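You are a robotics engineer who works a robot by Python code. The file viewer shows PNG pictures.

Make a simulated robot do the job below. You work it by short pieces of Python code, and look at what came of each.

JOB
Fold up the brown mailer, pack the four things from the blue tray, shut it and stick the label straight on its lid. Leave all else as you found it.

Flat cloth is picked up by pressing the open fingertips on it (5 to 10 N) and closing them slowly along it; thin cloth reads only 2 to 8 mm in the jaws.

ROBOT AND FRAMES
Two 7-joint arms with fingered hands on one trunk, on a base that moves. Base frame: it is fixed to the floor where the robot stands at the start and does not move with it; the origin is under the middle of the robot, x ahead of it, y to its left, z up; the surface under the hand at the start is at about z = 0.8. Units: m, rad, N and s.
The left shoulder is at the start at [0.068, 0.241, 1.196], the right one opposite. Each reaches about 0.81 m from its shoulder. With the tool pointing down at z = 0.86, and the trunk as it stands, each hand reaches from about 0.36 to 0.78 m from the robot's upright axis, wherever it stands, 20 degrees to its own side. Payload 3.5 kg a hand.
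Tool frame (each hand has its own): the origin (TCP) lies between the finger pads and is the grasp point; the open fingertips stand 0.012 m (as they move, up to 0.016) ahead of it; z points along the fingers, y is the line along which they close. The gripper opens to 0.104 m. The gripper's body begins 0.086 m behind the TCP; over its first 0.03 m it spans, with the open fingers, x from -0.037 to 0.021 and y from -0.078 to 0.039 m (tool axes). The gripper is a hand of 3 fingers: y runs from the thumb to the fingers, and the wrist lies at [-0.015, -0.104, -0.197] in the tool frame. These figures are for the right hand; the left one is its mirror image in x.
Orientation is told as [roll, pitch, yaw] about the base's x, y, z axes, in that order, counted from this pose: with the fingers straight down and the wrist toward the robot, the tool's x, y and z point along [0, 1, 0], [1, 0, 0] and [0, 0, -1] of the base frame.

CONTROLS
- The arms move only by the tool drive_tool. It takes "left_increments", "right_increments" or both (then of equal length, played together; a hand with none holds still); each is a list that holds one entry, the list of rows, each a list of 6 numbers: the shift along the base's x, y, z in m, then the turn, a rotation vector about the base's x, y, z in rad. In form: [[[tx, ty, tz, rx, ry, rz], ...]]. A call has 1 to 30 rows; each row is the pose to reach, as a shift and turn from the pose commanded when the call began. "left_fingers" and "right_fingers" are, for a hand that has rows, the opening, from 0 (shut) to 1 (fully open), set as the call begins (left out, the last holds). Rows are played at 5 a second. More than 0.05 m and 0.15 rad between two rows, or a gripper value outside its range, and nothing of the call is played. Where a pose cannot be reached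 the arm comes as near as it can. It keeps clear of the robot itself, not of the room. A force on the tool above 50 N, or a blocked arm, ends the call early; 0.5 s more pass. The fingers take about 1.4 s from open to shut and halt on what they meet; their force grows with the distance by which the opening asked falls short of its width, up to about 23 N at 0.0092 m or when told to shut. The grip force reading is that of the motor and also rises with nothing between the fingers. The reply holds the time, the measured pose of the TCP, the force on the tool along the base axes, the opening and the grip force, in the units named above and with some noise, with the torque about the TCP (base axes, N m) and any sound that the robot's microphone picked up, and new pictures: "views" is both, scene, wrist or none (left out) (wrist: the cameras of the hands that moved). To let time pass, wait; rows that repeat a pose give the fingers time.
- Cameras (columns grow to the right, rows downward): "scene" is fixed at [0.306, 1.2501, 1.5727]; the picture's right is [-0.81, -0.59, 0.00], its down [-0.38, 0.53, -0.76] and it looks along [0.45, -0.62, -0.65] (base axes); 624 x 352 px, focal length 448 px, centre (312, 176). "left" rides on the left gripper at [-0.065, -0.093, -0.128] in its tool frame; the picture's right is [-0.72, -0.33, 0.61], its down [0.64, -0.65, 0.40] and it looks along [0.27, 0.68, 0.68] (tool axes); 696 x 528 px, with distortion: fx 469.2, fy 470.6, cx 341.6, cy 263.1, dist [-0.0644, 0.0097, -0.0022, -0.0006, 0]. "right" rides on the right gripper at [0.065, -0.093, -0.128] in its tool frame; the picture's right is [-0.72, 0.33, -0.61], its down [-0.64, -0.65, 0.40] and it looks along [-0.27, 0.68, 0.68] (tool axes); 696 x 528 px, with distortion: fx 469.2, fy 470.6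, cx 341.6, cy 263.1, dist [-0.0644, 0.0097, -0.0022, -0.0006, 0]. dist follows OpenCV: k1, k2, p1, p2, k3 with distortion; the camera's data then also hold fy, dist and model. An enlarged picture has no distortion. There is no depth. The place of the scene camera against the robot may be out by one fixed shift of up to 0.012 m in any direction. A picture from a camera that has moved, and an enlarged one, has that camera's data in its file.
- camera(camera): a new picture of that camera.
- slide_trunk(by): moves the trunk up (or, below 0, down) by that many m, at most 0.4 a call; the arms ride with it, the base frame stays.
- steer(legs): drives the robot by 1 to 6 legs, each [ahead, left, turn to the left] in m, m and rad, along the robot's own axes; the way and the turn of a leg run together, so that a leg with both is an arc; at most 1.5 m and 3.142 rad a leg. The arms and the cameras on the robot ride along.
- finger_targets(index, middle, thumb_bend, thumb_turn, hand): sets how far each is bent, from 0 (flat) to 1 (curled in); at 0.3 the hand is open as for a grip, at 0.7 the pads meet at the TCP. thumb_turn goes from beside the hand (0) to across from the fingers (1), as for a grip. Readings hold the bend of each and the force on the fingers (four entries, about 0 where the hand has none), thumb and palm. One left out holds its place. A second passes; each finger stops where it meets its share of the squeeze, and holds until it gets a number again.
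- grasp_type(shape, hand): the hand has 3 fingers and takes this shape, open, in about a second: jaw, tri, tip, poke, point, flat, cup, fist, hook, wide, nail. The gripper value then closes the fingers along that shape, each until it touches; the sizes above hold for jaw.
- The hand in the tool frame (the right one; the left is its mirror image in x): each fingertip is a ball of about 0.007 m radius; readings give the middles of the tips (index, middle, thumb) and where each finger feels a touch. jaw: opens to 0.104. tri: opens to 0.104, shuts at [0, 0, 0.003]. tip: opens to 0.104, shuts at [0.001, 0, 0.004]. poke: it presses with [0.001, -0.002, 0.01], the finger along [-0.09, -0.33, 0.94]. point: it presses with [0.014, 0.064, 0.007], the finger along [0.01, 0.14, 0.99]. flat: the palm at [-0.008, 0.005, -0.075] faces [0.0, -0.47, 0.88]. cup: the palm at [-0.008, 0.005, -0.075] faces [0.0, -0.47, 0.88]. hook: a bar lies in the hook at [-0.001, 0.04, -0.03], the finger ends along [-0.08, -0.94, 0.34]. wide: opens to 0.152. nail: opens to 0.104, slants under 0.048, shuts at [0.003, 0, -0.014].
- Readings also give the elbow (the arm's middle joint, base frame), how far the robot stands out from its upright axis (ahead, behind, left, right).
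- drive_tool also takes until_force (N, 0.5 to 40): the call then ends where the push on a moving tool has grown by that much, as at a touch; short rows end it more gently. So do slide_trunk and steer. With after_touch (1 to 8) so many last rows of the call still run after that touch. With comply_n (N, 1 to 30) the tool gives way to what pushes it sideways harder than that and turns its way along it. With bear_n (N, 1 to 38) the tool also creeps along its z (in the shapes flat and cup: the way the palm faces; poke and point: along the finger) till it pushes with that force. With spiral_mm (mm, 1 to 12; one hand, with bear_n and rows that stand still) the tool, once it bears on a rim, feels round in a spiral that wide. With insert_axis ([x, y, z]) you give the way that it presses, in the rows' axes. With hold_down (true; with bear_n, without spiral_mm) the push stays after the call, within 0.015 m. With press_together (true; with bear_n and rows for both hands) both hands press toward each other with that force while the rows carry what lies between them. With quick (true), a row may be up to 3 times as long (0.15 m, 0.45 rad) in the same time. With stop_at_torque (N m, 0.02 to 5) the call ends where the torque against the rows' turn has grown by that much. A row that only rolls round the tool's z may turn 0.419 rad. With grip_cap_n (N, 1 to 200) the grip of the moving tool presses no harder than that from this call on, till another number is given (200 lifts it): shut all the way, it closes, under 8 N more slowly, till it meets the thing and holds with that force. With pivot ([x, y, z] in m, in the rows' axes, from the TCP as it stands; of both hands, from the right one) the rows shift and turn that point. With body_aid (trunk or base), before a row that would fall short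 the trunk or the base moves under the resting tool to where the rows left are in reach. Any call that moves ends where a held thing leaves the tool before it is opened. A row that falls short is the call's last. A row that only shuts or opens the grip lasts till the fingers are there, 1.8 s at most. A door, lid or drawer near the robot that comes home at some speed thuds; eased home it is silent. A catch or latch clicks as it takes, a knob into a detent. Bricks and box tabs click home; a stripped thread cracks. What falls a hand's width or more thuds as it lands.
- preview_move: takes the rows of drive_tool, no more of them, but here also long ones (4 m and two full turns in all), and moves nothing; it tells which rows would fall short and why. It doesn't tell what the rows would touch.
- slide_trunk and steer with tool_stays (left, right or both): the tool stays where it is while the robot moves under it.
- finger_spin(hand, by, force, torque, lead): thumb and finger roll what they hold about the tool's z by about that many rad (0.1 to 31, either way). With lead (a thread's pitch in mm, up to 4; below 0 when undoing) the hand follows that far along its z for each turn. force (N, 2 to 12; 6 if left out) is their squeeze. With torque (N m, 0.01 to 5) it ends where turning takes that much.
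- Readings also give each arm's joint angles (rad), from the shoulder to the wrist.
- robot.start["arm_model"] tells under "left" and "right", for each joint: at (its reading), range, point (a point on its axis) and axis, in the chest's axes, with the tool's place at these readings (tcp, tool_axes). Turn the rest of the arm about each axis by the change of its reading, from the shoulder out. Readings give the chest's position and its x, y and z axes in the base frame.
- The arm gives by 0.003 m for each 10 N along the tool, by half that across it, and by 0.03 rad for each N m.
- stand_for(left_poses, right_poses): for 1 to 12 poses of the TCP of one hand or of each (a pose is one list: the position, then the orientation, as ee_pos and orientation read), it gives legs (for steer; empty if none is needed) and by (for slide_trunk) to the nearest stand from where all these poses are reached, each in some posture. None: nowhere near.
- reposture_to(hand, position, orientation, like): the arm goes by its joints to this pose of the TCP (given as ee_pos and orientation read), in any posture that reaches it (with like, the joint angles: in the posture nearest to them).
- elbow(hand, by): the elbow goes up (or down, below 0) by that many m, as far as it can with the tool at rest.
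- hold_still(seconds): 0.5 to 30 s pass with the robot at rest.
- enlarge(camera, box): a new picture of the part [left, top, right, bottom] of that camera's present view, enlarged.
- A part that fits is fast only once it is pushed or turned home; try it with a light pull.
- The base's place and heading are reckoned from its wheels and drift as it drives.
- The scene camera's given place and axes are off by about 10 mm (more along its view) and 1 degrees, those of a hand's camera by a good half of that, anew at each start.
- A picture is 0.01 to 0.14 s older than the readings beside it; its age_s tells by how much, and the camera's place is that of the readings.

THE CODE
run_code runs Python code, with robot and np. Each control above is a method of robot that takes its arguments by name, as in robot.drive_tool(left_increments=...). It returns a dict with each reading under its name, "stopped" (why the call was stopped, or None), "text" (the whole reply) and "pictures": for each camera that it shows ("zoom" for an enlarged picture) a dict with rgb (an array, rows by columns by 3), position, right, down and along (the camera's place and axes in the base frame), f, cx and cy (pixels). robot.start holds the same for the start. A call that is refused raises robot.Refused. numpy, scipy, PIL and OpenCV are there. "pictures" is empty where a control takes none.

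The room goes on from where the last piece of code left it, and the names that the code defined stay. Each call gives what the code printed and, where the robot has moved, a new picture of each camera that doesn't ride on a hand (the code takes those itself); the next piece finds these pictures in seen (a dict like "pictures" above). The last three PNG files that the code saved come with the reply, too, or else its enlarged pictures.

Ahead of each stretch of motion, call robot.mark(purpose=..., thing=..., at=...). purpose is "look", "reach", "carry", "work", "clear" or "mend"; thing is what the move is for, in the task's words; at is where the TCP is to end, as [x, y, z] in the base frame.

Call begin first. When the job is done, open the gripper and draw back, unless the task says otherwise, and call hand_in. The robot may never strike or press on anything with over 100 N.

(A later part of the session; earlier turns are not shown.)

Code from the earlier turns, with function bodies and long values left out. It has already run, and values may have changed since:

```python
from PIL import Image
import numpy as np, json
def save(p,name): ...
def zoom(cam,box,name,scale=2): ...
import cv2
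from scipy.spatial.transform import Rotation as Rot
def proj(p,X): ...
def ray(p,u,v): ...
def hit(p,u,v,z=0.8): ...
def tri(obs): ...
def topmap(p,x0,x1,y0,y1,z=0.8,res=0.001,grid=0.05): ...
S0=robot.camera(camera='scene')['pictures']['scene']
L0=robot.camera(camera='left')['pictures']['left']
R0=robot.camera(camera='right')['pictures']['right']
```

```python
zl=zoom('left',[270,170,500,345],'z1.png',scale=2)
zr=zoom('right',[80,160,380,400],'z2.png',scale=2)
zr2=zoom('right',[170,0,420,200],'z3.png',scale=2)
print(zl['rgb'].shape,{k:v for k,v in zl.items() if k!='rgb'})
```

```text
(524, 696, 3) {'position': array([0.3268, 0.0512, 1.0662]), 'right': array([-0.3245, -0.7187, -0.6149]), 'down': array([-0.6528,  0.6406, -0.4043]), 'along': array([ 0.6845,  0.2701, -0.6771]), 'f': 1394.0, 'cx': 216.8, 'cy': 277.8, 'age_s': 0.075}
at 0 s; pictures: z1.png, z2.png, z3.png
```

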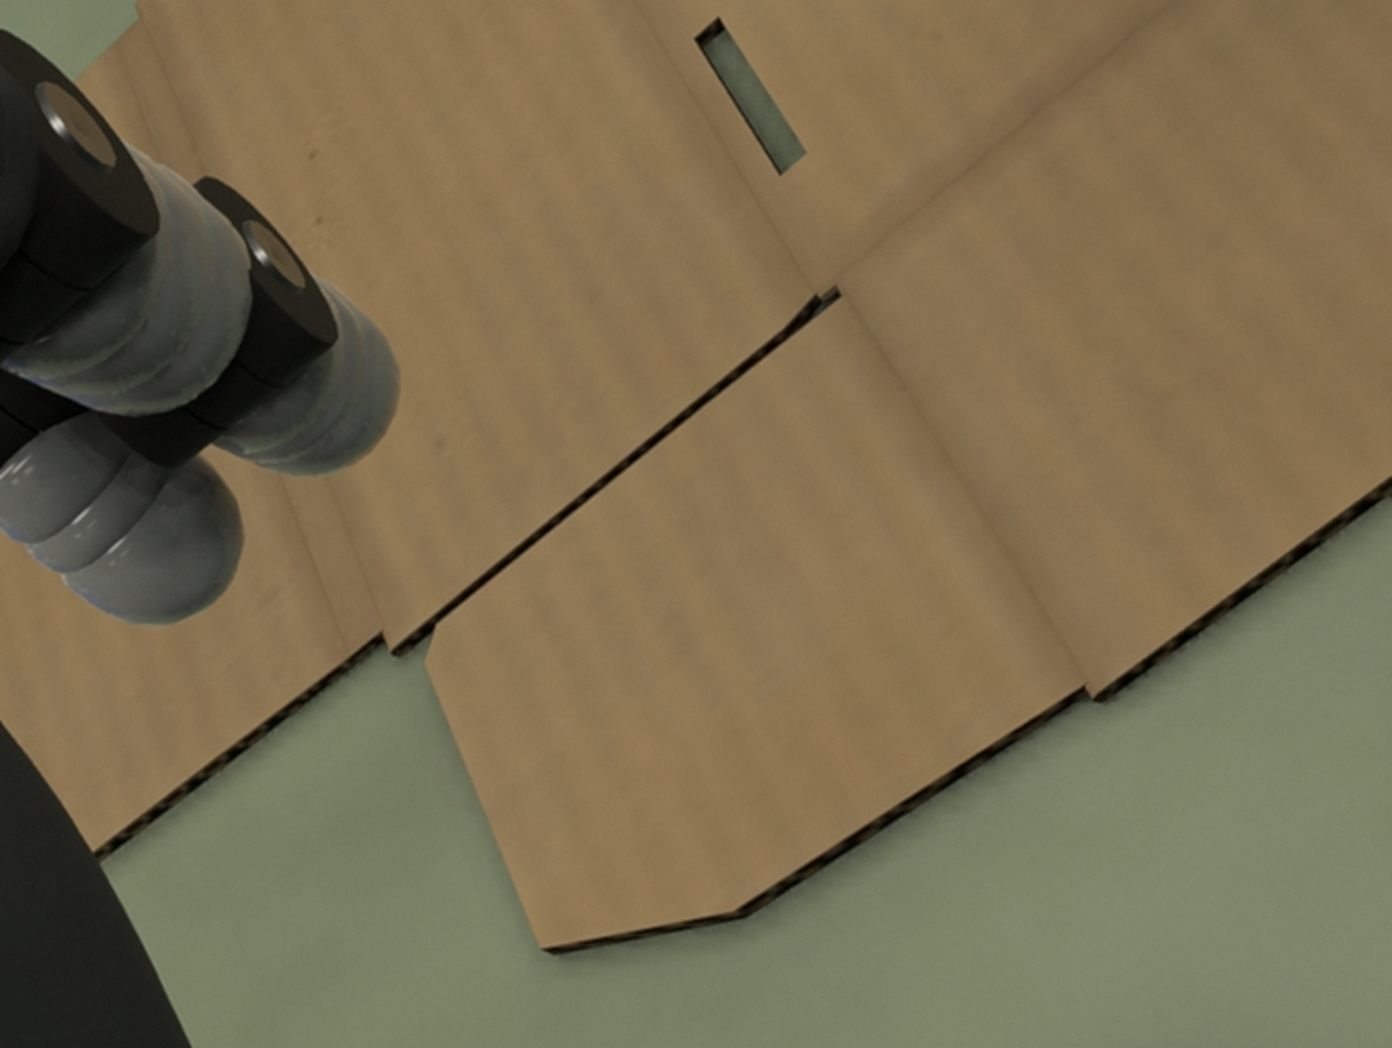

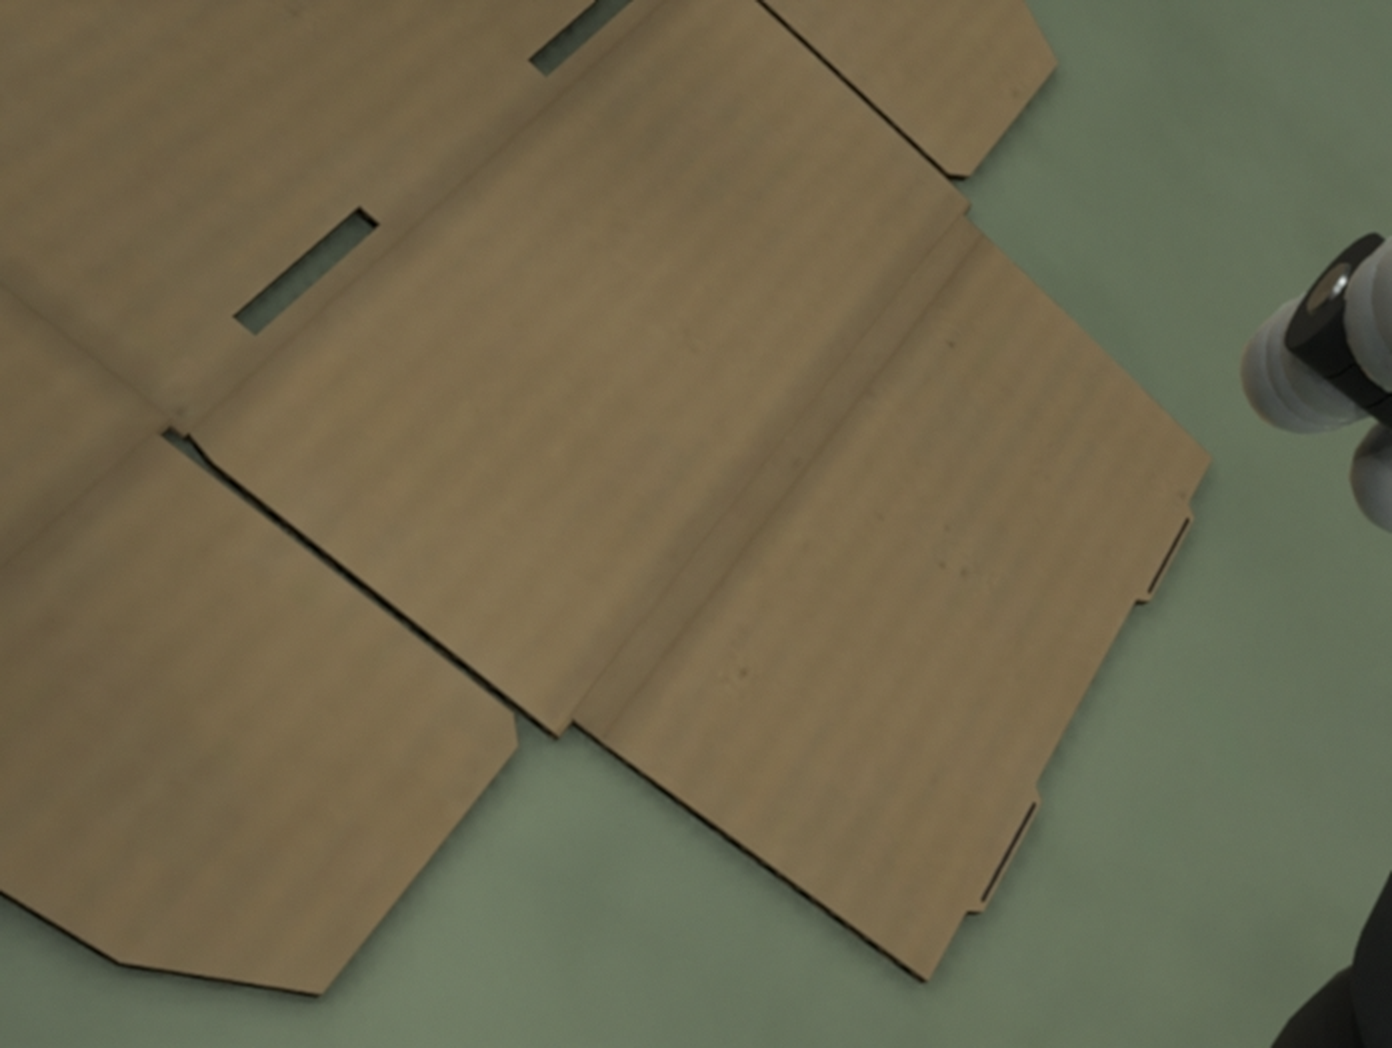

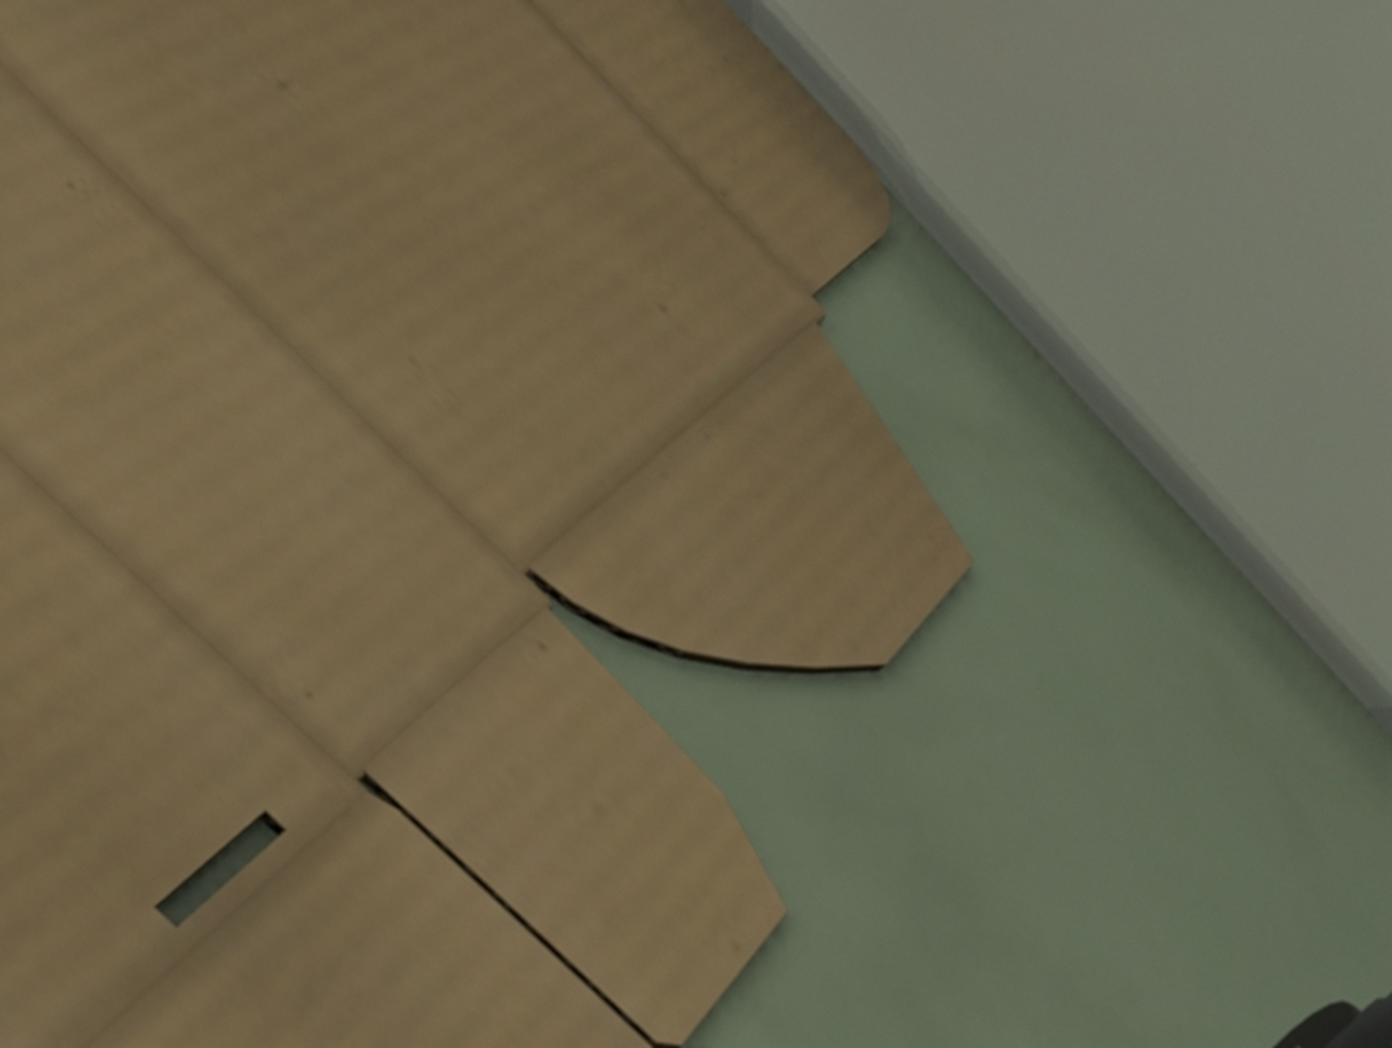

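```python
def tiles(cam,box,nx,ny):
    out=[]; l,t,r,b=box; w=(r-l)/nx; h=(b-t)/ny
    for i in range(nx):
        for j in range(ny):
            bb=[int(l+i*w),int(t+j*h),int(min(r,l+(i+1)*w+4)),int(min(b,t+(j+1)*h+4))]
            out.append(robot.enlarge(camera=cam,box=bb)['pictures']['zoom'])
    return out
def topmos(ps,x0,x1,y0,y1,z=0.8,res=0.0005,grid=0.05):
    xs=np.arange(x1,x0,-res); ys=np.arange(y1,y0,-res)
    XX,YY=np.meshgrid(xs,ys,indexing='ij'); P=np.stack([XX,YY,np.full_like(XX,z)],-1)
    im=np.zeros(XX.shape+(3,),np.uint8)
    for p in ps:
        uv,zz=proj(p,P); H,W=p['rgb'].shape[:2]
        ok=(zz>0.01)&(uv[...,0]>=1)&(uv[...,0]<W-2)&(uv[...,1]>=1)&(uv[...,1]<H-2)
        t=cv2.remap(p['rgb'],uv[...,0].astype(np.float32),uv[...,1].astype(np.float32),cv2.INTER_CUBIC)
        im[ok]=t[ok]
    if grid:
        for gx in np.arange(np.ceil(x0/grid)*grid,x1,grid):
            r=int(round((x1-gx)/res)); cv2.line(im,(0,r),(30,r),(255,255,0),1); cv2.putText(im,'%.2f'%gx,(2,r-2),0,0.4,(255,255,0),1)
        for gy in np.arange(np.ceil(y0/grid)*grid,y1,grid):
            c=int(round((y1-gy)/res)); cv2.line(im,(c,0),(c,25),(255,255,0),1); cv2.putText(im,'%.2f'%gy,(c+2,12),0,0.4,(255,255,0),1)
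    return im
TL0=tiles('left',[230,0,696,360],2,2)
TR0=tiles('right',[0,0,380,420],2,2)
TS0=tiles('scene',[360,55,540,165],2,2)
Image.fromarray(topmos(TL0,0.45,1.08,-0.15,0.28,z=0.803)).save('m1.png')
Image.fromarray(topmos(TR0,0.45,1.08,-0.35,0.08,z=0.803)).save('m2.png')
Image.fromarray(topmos(TS0,0.43,1.06,-0.35,0.28,z=0.803)).save('m3.png')
```

```text
at 0 s; pictures: m1.png, m2.png, m3.png
```

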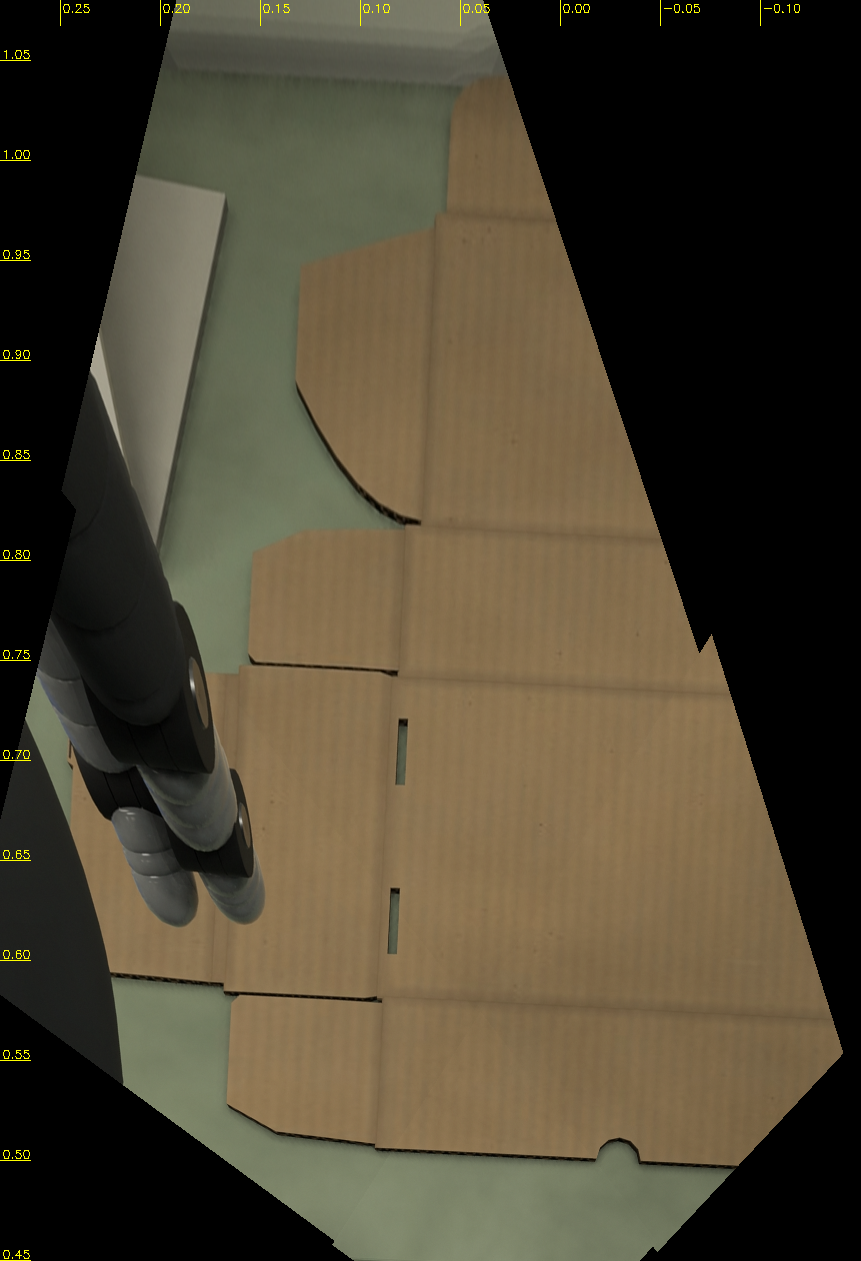

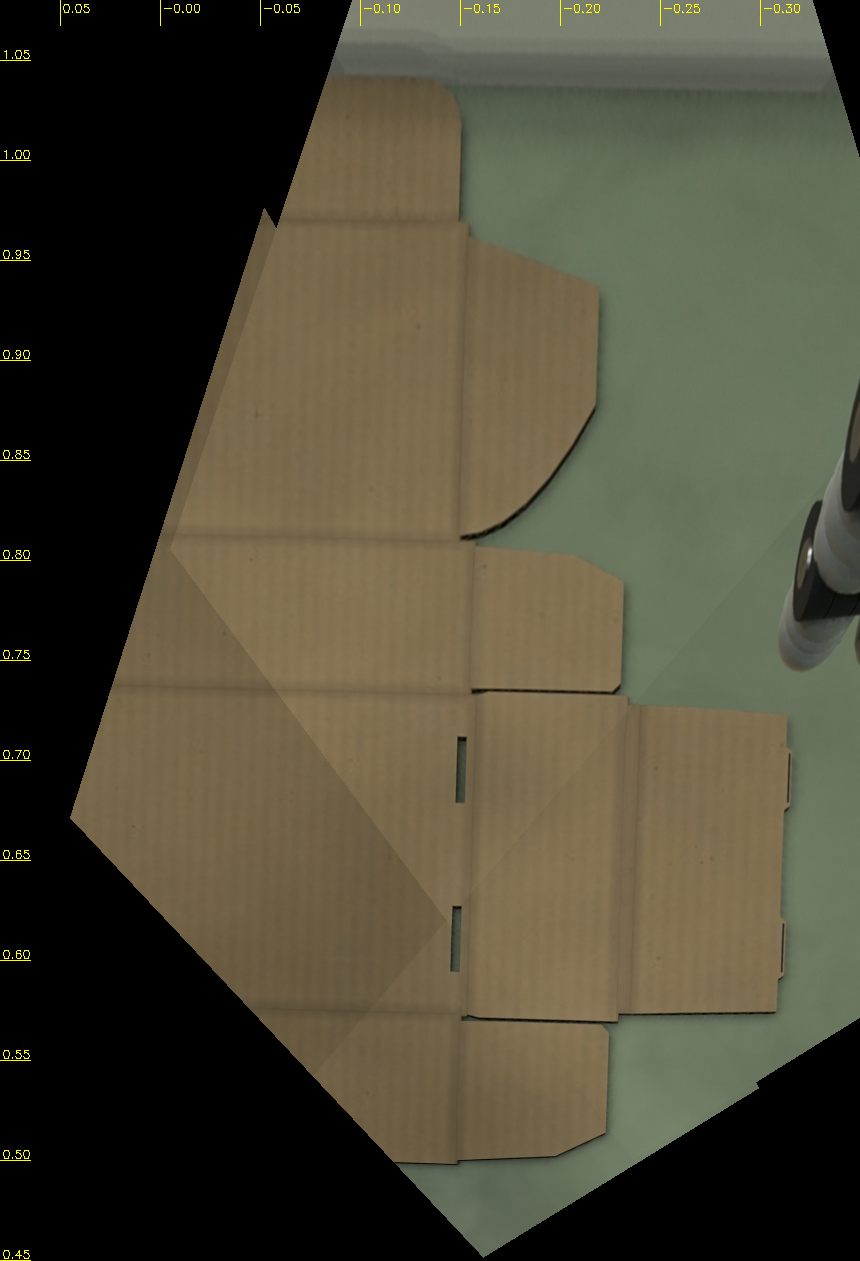

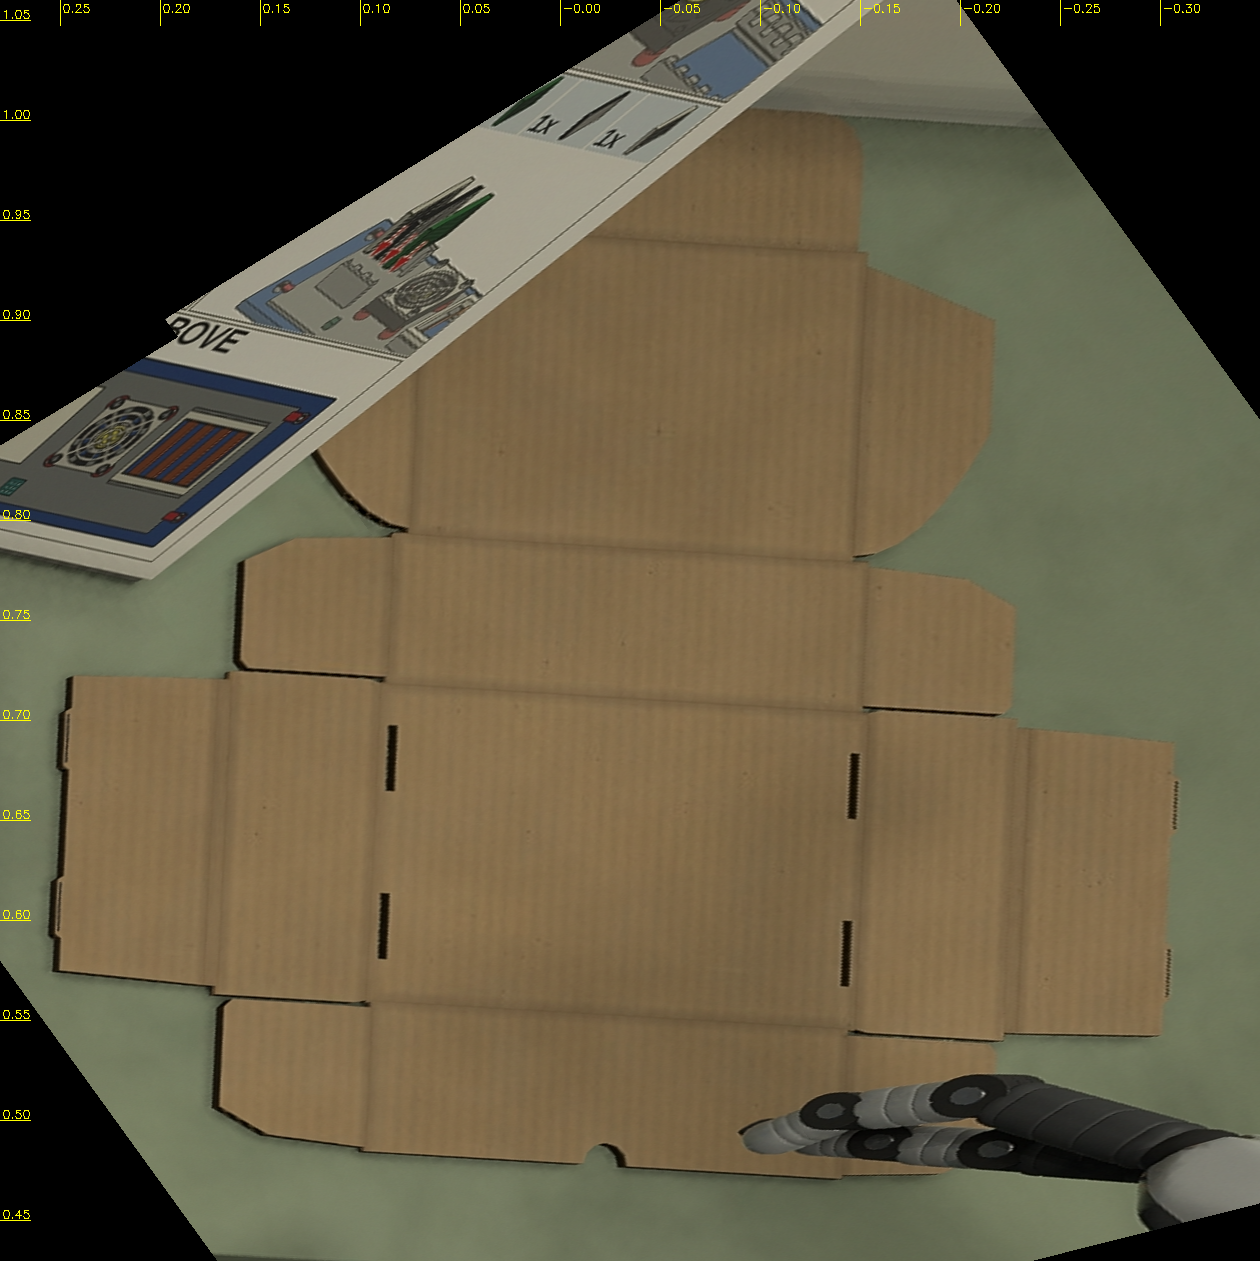

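```python
R_HOME=np.array([[0,1,0],[1,0,0],[0,0,-1.]]).T
def ori2R(o): return Rot.from_euler('xyz',o).as_matrix()@R_HOME
def R2ori(R): return Rot.from_matrix(R@R_HOME.T).as_euler('xyz')
def planemap(ps,O,ex,ey,w,h,res=0.0004):
    a=np.arange(w[0],w[1],res); b=np.arange(h[0],h[1],res)
    BB,AA=np.meshgrid(b,a,indexing='ij'); P=O+AA[...,None]*ex+BB[...,None]*ey
    im=np.zeros(AA.shape+(3,),np.uint8)
    for p in ps:
        uv,zz=proj(p,P); H,W=p['rgb'].shape[:2]
        ok=(zz>0.01)&(uv[...,0]>=1)&(uv[...,0]<W-2)&(uv[...,1]>=1)&(uv[...,1]<H-2)
        t=cv2.remap(p['rgb'],uv[...,0].astype(np.float32),uv[...,1].astype(np.float32),cv2.INTER_CUBIC)
        im[ok]=t[ok]
    im=np.clip(im.astype(float)*1.5,0,255).astype(np.uint8)
    ov=im.copy()
    for g in np.arange(np.ceil(w[0]/0.02)*0.02,w[1],0.02):
        c=int(round((g-w[0])/res)); cv2.line(ov,(c,0),(c,im.shape[0]),(255,255,0),1); cv2.putText(im,'%.2f'%g,(c+2,12),0,0.35,(255,255,0),1)
    for g in np.arange(np.ceil(h[0]/0.02)*0.02,h[1],0.02):
        r=int(round((g-h[0])/res)); cv2.line(ov,(0,r),(im.shape[1],r),(255,255,0),1); cv2.putText(im,'%.2f'%g,(2,r-2),0,0.35,(255,255,0),1)
    return cv2.addWeighted(ov,0.25,im,0.75,0)
st=robot.start
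zh=robot.enlarge(camera='scene',box=[500,55,624,135])['pictures']['zoom']
zh2=robot.enlarge(camera='scene',box=[515,0,624,62])['pictures']['zoom']
Rl=ori2R(st['left_orientation']); Rr=ori2R(st['right_orientation'])
Image.fromarray(planemap([zh],np.array(st['left_ee_pos']),Rl[:,1],Rl[:,2],(-0.22,0.12),(-0.26,0.04),res=0.0003)).save('m1.png')
Image.fromarray(planemap([zh2],np.array(st['right_ee_pos']),Rr[:,1],Rr[:,2],(-0.22,0.12),(-0.26,0.04),res=0.0003)).save('m2.png')
```

```text
at 0 s; pictures: m1.png, m2.png
```

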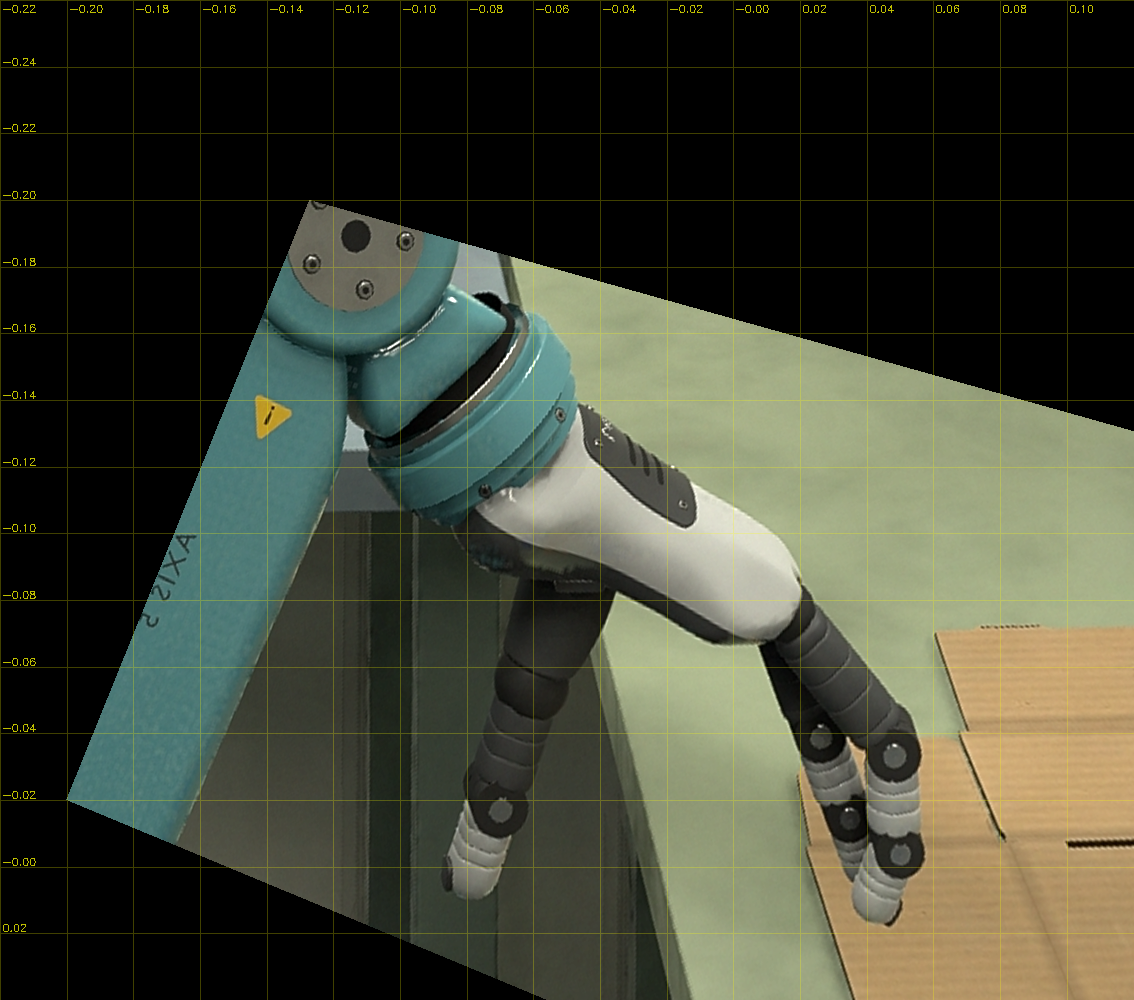

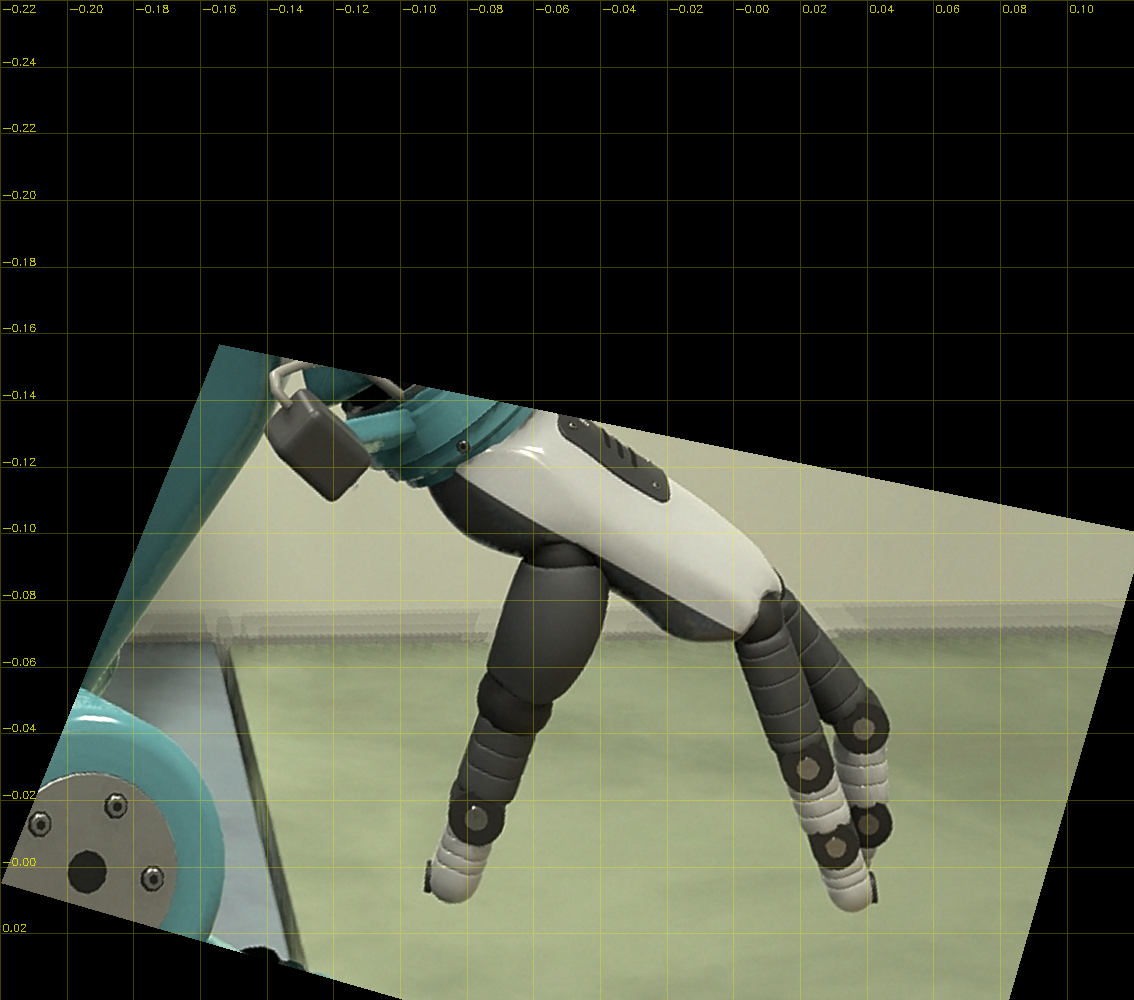

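```python
za=robot.enlarge(camera='scene',box=[490,80,594,138])['pictures']['zoom']
zb_=robot.enlarge(camera='scene',box=[510,5,614,63])['pictures']['zoom']
a=planemap([za],np.array(st['left_ee_pos']),Rl[:,1],Rl[:,2],(-0.10,0.07),(-0.04,0.025),res=0.00012)
b=planemap([zb_],np.array(st['right_ee_pos']),Rr[:,1],Rr[:,2],(-0.11,0.06),(-0.04,0.025),res=0.00012)
Image.fromarray(np.vstack([a[:, :1400],b[:, :1400]])).save('m1.png')
print(robot.start['text'])
```

```text
t: 0.0
left_ee_pos: [0.4188, 0.1157, 0.9387]
left_orientation: [0.0, -0.001, 0.0]
left_contact_force: [0.4, -0.2, 0.4]
left_wrist_torque: [0.0, 0.02, 0.01]
left_gripper_width: 0.1036
left_grip_force: 0.0
left_shape: jaw
left_bend: [0.3, 0.3, 0.3, 0.97]
left_finger forces: [0.0, 0.0, 0.0, 0.0, 0.0, 0.0]
left_fingertips: [[-0.0058, 0.058, 0.0029], [0.011, 0.0588, 0.0037], [-0.0008, -0.0586, 0.0023]]
left_joint angles: [0.398, -0.031, -0.445, 2.351, -0.208, -2.007, 0.318]
left_elbow: [0.1711, 0.2196, 0.9132]
right_ee_pos: [0.4989, -0.2487, 0.9866]
right_orientation: [0.001, -0.001, 0.0]
right_contact_force: [-0.2, -0.2, 0.9]
right_wrist_torque: [-0.02, -0.03, -0.01]
right_gripper_width: 0.1037
right_grip_force: 0.1
right_shape: jaw
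right_bend: [0.3, 0.3, 0.3, 0.97]
right_finger forces: [0.0, 0.0, 0.1, 0.0, 0.0, 0.0]
right_fingertips: [[0.0062, 0.0578, 0.0031], [-0.0113, 0.0588, 0.0041], [0.0007, -0.0584, 0.0017]]
right_joint angles: [0.667, 0.358, -0.145, 2.149, 0.36, -1.953, 0.333]
right_elbow: [0.2343, -0.3415, 0.9654]
trunk travel left (down, up): [-0.293, 0.461]
robot x, y, heading: [-0.0027, -0.0017, -0.006]
stands out: [0.575, 0.24, 0.299, 0.406]
chest position: [0.0484, -0.0001, 1.1995]
chest axes: [[0.9911, 0.0, -0.1332], [0.0, 1.0, 0.0], [0.1332, 0.0, 0.9911]]
at 0 s; pictures: m1.png
```

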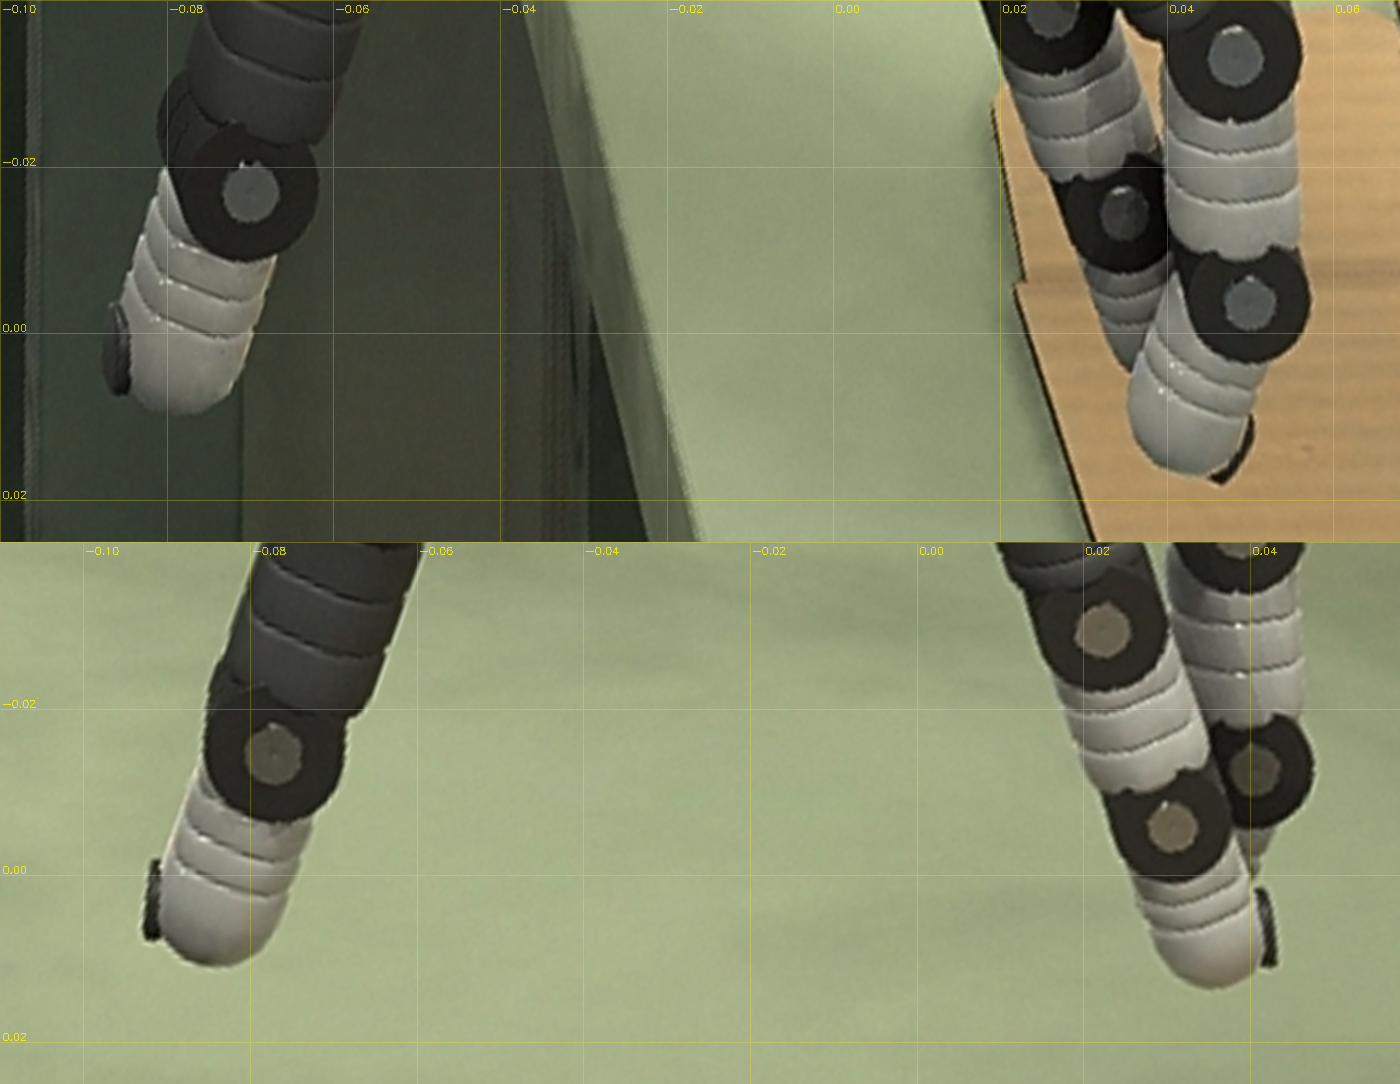

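```python
from scipy.optimize import least_squares
from scipy.interpolate import PchipInterpolator
from scipy.spatial.transform import Slerp, RotationSpline
np.set_printoptions(precision=4,suppress=True,linewidth=160)
D=np.deg2rad
AM=robot.start['arm_model']
def rotv(v): return Rot.from_rotvec(np.asarray(v,float)).as_matrix()
def rod(a,t):
    K=np.array([[0,-a[2],a[1]],[a[2],0,-a[0]],[-a[1],a[0],0]]); return np.eye(3)+np.sin(t)*K+(1-np.cos(t))*K@K
def fk(h,q,chest):
    m=AM[h]; R=np.eye(3); t=np.zeros(3); pts=[]; axs=[]
    for i in range(7):
        a=np.array(m['axis'][i]); a=a/np.linalg.norm(a); p=np.array(m['point'][i])
        pts.append(R@p+t); axs.append(R@a)
        Ri=rod(a,q[i]-m['at'][i]); t=R@(p-Ri@p)+t; R=R@Ri
    cp,cR=chest
    P=cR@(R@np.array(m['tcp'])+t)+cp; RR=cR@R@np.array(m['tool_axes']).T
    return P,RR,np.array(pts)@cR.T+cp,np.array(axs)@cR.T
def chest_of(r): return np.array(r['chest position']),np.array(r['chest axes']).T
def ik(h,P,R,q0,chest,iters=60,wc=0.15):
    rg=np.array(AM[h]['range']); q=np.array(q0,float); mid=rg.mean(1); hw=(rg[:,1]-rg[:,0])/2
    for it in range(iters):
        p,r,pts,axs=fk(h,q,chest)
        u,_,vt=np.linalg.svd(R@r.T); e=np.r_[P-p,0.3*Rot.from_matrix(u@vt).as_rotvec()]
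        J=np.vstack([np.cross(axs,p-pts).T,0.3*axs.T])
        Jp=J.T@np.linalg.inv(J@J.T+1e-4*np.eye(6))
        x=(q-mid)/hw; g=-wc*x**7/hw
        dq=Jp@e+(np.eye(7)-Jp@J)@g
        dq*=min(1,0.3/np.abs(dq).max()); q=np.clip(q+dq,rg[:,0],rg[:,1])
    p,r,pts,axs=fk(h,q,chest)
    return q,np.linalg.norm(e),np.minimum(q-rg[:,0],rg[:,1]-q).min(),pts
def TR(yaw=0,pitch=0,roll=0):
    # yaw about the vertical; pitch>0 swings the fingers forward/up (toward tool +y); roll about the hand's heading
    return Rot.from_euler('z',D(yaw)).as_matrix()@Rot.from_euler('y',-D(pitch)).as_matrix()@Rot.from_euler('x',D(roll)).as_matrix()@R_HOME
ch0=chest_of(st)
print(fk('left',st['left_joint angles'],ch0)[:2])
tipF=np.array([0.005,0.106,-0.019])
tests=[('right',[0.60,-0.23,0.808],90,tipF),('right',[0.60,-0.12,0.808],95,tipF),('right',[0.535,-0.12,0.85],95,tipF),('right',[0.34,-0.12,0.78],50,tipF),('right',[0.43,-0.11,0.85],50,tipF),('right',[0.42,-0.29,0.78],70,tipF),('right',[0.48,-0.12,0.93],90,tipF),('right',[0.48,-0.15,0.83],90,np.zeros(3)),
('left',[0.63,0.0,0.813],-35,np.zeros(3)),('left',[0.45,0.0,0.813],-35,np.zeros(3)),('left',[0.42,0.23,0.78],-70,tipF),('left',[0.48,0.09,0.83],-90,np.zeros(3))]
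for dz,dx,pit in [(0,0,0.133),(0.1,-0.02,0.1),(0.18,-0.03,0.07),(0.05,-0.12,0.11)]:
    ch=(ch0[0]+[dx,0,dz],rotv([0,pit,0])); print('dz',dz,'dx',dx)
    for h,p,yaw,tip in tests:
        R=TR(yaw); P=np.array(p)-R@tip
        q,e,m,pts=ik(h,P,R,st[h+'_joint angles'],ch)
        print(h,p,yaw,np.round(q,2),'err %.4f margin %.2f'%(e,m),'elbow',np.round(pts[3],2))
```

```text
(array([0.4199, 0.1154, 0.9393]), array([[-0.0003,  1.    ,  0.0004],
       [ 1.    ,  0.0004,  0.001 ],
       [ 0.001 ,  0.0004, -1.    ]]))
dz 0 dx 0
right [0.6, -0.23, 0.808] 90 [ 1.19  0.39 -0.38  0.33  1.11 -1.56 -1.9 ] err 0.0421 margin 0.30 elbow [ 0.33 -0.34  1.08]
right [0.6, -0.12, 0.808] 95 [ 1.32  0.15 -0.48  0.06  1.14 -1.43 -1.94] err 0.0323 margin 0.03 elbow [ 0.36 -0.27  1.11]
right [0.535, -0.12, 0.85] 95 [ 1.    0.45 -0.6   0.97  1.37 -1.56 -1.47] err 0.0000 margin 0.44 elbow [ 0.3  -0.36  1.03]
right [0.34, -0.12, 0.78] 50 [-0.4   0.59 -0.11  2.31  0.72 -1.05 -0.48] err 0.0000 margin 0.20 elbow [-0.04 -0.41  0.97]
right [0.43, -0.11, 0.85] 50 [ 0.04  0.61 -0.19  2.27  0.83 -1.34 -0.3 ] err 0.0000 margin 0.24 elbow [ 0.07 -0.41  0.95]
right [0.42, -0.29, 0.78] 70 [ 0.1   0.81  0.03  1.53  1.44 -1.36 -1.35] err 0.0000 margin 0.64 elbow [ 0.09 -0.46  0.99]
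right [0.48, -0.12, 0.93] 90 [ 0.88  0.72 -0.58  1.58  1.53 -1.56 -1.03] err 0.0000 margin 0.45 elbow [ 0.25 -0.43  1.04]
right [0.48, -0.15, 0.83] 90 [ 0.74  0.5  -0.6   1.52  1.28 -1.46 -1.04] err 0.0000 margin 0.54 elbow [ 0.24 -0.37  0.99]
left [0.63, 0.0, 0.813] -35 [ 0.98 -0.05 -0.66  0.91  0.49 -1.   -0.08] err 0.0000 margin 0.35 elbow [0.31 0.21 1.01]
left [0.45, 0.0, 0.813] -35 [ 0.45  0.11 -0.71  1.85  0.2  -1.37  0.18] err 0.0000 margin 0.51 elbow [0.18 0.26 0.92]
left [0.42, 0.23, 0.78] -70 [ 0.05  0.74 -0.01  1.73  1.33 -1.32 -1.18] err 0.0000 margin 0.69 elbow [0.08 0.44 0.97]
left [0.48, 0.09, 0.83] -90 [ 0.75  0.35 -0.61  1.51  1.16 -1.47 -0.95] err 0.0000 margin 0.53 elbow [0.25 0.33 0.97]
dz 0.1 dx -0.02
right [0.6, -0.23, 0.808] 90 [ 1.02  0.34 -0.39  0.33  1.1  -1.43 -1.98] err 0.1001 margin 0.30 elbow [ 0.29 -0.33  1.14]
right [0.6, -0.12, 0.808] 95 [ 1.1   0.15 -0.5   0.18  1.18 -1.27 -1.98] err 0.0825 margin 0.14 elbow [ 0.31 -0.27  1.16]
right [0.535, -0.12, 0.85] 95 [ 1.05  0.22 -0.5   0.35  1.19 -1.4  -1.88] err 0.0151 margin 0.31 elbow [ 0.3  -0.29  1.14]
right [0.34, -0.12, 0.78] 50 [-0.28  0.59 -0.32  1.9   0.75 -0.76 -0.61] err 0.0000 margin 0.61 elbow [-0.02 -0.4   1.05]
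right [0.43, -0.11, 0.85] 50 [ 0.    0.53 -0.29  1.93  0.78 -1.07 -0.52] err 0.0000 margin 0.58 elbow [ 0.05 -0.39  1.03]
right [0.42, -0.29, 0.78] 70 [ 0.27  0.65 -0.13  1.06  1.38 -1.25 -1.66] err 0.0000 margin 0.76 elbow [ 0.12 -0.42  1.06]
right [0.48, -0.12, 0.93] 90 [ 0.74  0.55 -0.53  1.29  1.35 -1.49 -1.29] err 0.0000 margin 0.51 elbow [ 0.23 -0.39  1.1 ]
right [0.48, -0.15, 0.83] 90 [ 0.69  0.34 -0.58  1.12  1.2  -1.33 -1.35] err 0.0000 margin 0.68 elbow [ 0.23 -0.33  1.07]
left [0.63, 0.0, 0.813] -35 [ 1.11 -0.27 -1.19  0.05  1.32 -0.46 -0.49] err 0.0372 margin 0.01 elbow [0.29 0.13 1.15]
left [0.45, 0.0, 0.813] -35 [ 0.4   0.1  -0.73  1.49  0.19 -1.01  0.13] err 0.0000 margin 0.50 elbow [0.16 0.25 1.02]
left [0.42, 0.23, 0.78] -70 [ 0.18  0.64 -0.23  1.3   1.34 -1.14 -1.45] err 0.0000 margin 0.87 elbow [0.1  0.42 1.06]
left [0.48, 0.09, 0.83] -90 [ 0.7   0.23 -0.62  1.1   1.12 -1.29 -1.26] err 0.0000 margin 0.63 elbow [0.24 0.29 1.07]
dz 0.18 dx -0.03
right [0.6, -0.23, 0.808] 90 [ 0.97  0.27 -0.42  0.14  1.15 -1.26 -2.13] err 0.1454 margin 0.10 elbow [ 0.29 -0.31  1.22]
right [0.6, -0.12, 0.808] 95 [ 0.97  0.12 -0.53  0.16  1.19 -1.17 -2.04] err 0.1331 margin 0.13 elbow [ 0.29 -0.26  1.21]
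right [0.535, -0.12, 0.85] 95 [ 0.91  0.2  -0.51  0.33  1.18 -1.29 -1.95] err 0.0656 margin 0.30 elbow [ 0.28 -0.29  1.2 ]
right [0.34, -0.12, 0.78] 50 [-0.13  0.57 -0.54  1.52  0.91 -0.51 -0.76] err 0.0000 margin 0.97 elbow [ 0.01 -0.39  1.12]
right [0.43, -0.11, 0.85] 50 [ 0.04  0.49 -0.41  1.6   0.83 -0.83 -0.68] err 0.0000 margin 0.89 elbow [ 0.06 -0.37  1.11]
right [0.42, -0.29, 0.78] 70 [ 0.67  0.45 -0.23  0.12  1.42 -1.13 -2.23] err 0.0115 margin 0.09 elbow [ 0.22 -0.37  1.17]
right [0.48, -0.12, 0.93] 90 [ 0.71  0.41 -0.5   0.95  1.26 -1.39 -1.55] err 0.0000 margin 0.62 elbow [ 0.23 -0.35  1.17]
right [0.48, -0.15, 0.83] 90 [ 0.78  0.16 -0.57  0.51  1.23 -1.15 -1.74] err 0.0000 margin 0.47 elbow [ 0.25 -0.27  1.17]
left [0.63, 0.0, 0.813] -35 [ 0.94 -0.15 -1.55  0.24  1.47 -0.3  -0.31] err 0.0817 margin 0.21 elbow [0.26 0.17 1.19]
left [0.45, 0.0, 0.813] -35 [ 0.43  0.04 -0.79  1.1   0.22 -0.69  0.11] err 0.0000 margin 0.44 elbow [0.16 0.23 1.1 ]
left [0.42, 0.23, 0.78] -70 [ 0.36  0.5  -0.36  0.75  1.45 -1.02 -1.81] err 0.0000 margin 0.71 elbow [0.14 0.38 1.13]
left [0.48, 0.09, 0.83] -90 [ 0.81  0.05 -0.64  0.46  1.23 -1.07 -1.67] err 0.0000 margin 0.43 elbow [0.26 0.24 1.17]
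dz 0.05 dx -0.12
right [0.6, -0.23, 0.808] 90 [ 1.3   0.26 -0.4   0.03  0.99 -1.4  -2.02] err 0.1610 margin 0.00 elbow [ 0.23 -0.31  1.16]
right [0.6, -0.12, 0.808] 95 [ 1.3   0.1  -0.47  0.03  1.01 -1.34 -1.94] err 0.1560 margin 0.00 elbow [ 0.24 -0.26  1.16]
right [0.535, -0.12, 0.85] 95 [ 1.32  0.13 -0.47  0.06  1.07 -1.41 -1.93] err 0.0852 margin 0.02 elbow [ 0.24 -0.27  1.16]
right [0.34, -0.12, 0.78] 50 [ 0.04  0.53 -0.3   1.83  0.82 -1.02 -0.59] err 0.0000 margin 0.69 elbow [-0.04 -0.39  0.98]
right [0.43, -0.11, 0.85] 50 [ 0.38  0.48 -0.34  1.71  0.86 -1.22 -0.52] err 0.0000 margin 0.79 elbow [ 0.05 -0.37  0.99]
right [0.42, -0.29, 0.78] 70 [ 0.74  0.56 -0.24  0.64  1.28 -1.34 -1.72] err 0.0000 margin 0.61 elbow [ 0.12 -0.4   1.05]
right [0.48, -0.12, 0.93] 90 [ 1.22  0.28 -0.53  0.51  1.24 -1.56 -1.6 ] err 0.0000 margin 0.45 elbow [ 0.22 -0.31  1.14]
right [0.48, -0.15, 0.83] 90 [ 1.14  0.11 -0.54  0.37  1.19 -1.34 -1.64] err 0.0069 margin 0.34 elbow [ 0.22 -0.26  1.11]
left [0.63, 0.0, 0.813] -35 [ 1.23 -0.29 -0.81  0.03  0.8  -0.55 -0.38] err 0.1022 margin 0.00 elbow [0.21 0.13 1.14]
left [0.45, 0.0, 0.813] -35 [ 0.72  0.02 -0.69  1.18  0.38 -1.01  0.02] err 0.0000 margin 0.42 elbow [0.14 0.23 1.01]
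left [0.42, 0.23, 0.78] -70 [ 0.56  0.54 -0.24  1.    1.24 -1.3  -1.46] err 0.0000 margin 0.70 elbow [0.09 0.39 1.02]
left [0.48, 0.09, 0.83] -90 [ 1.15 -0.   -0.51  0.33  1.1  -1.29 -1.58] err 0.0102 margin 0.30 elbow [0.22 0.23 1.12]
at 0 s; pictures: none, as the robot has not moved
```

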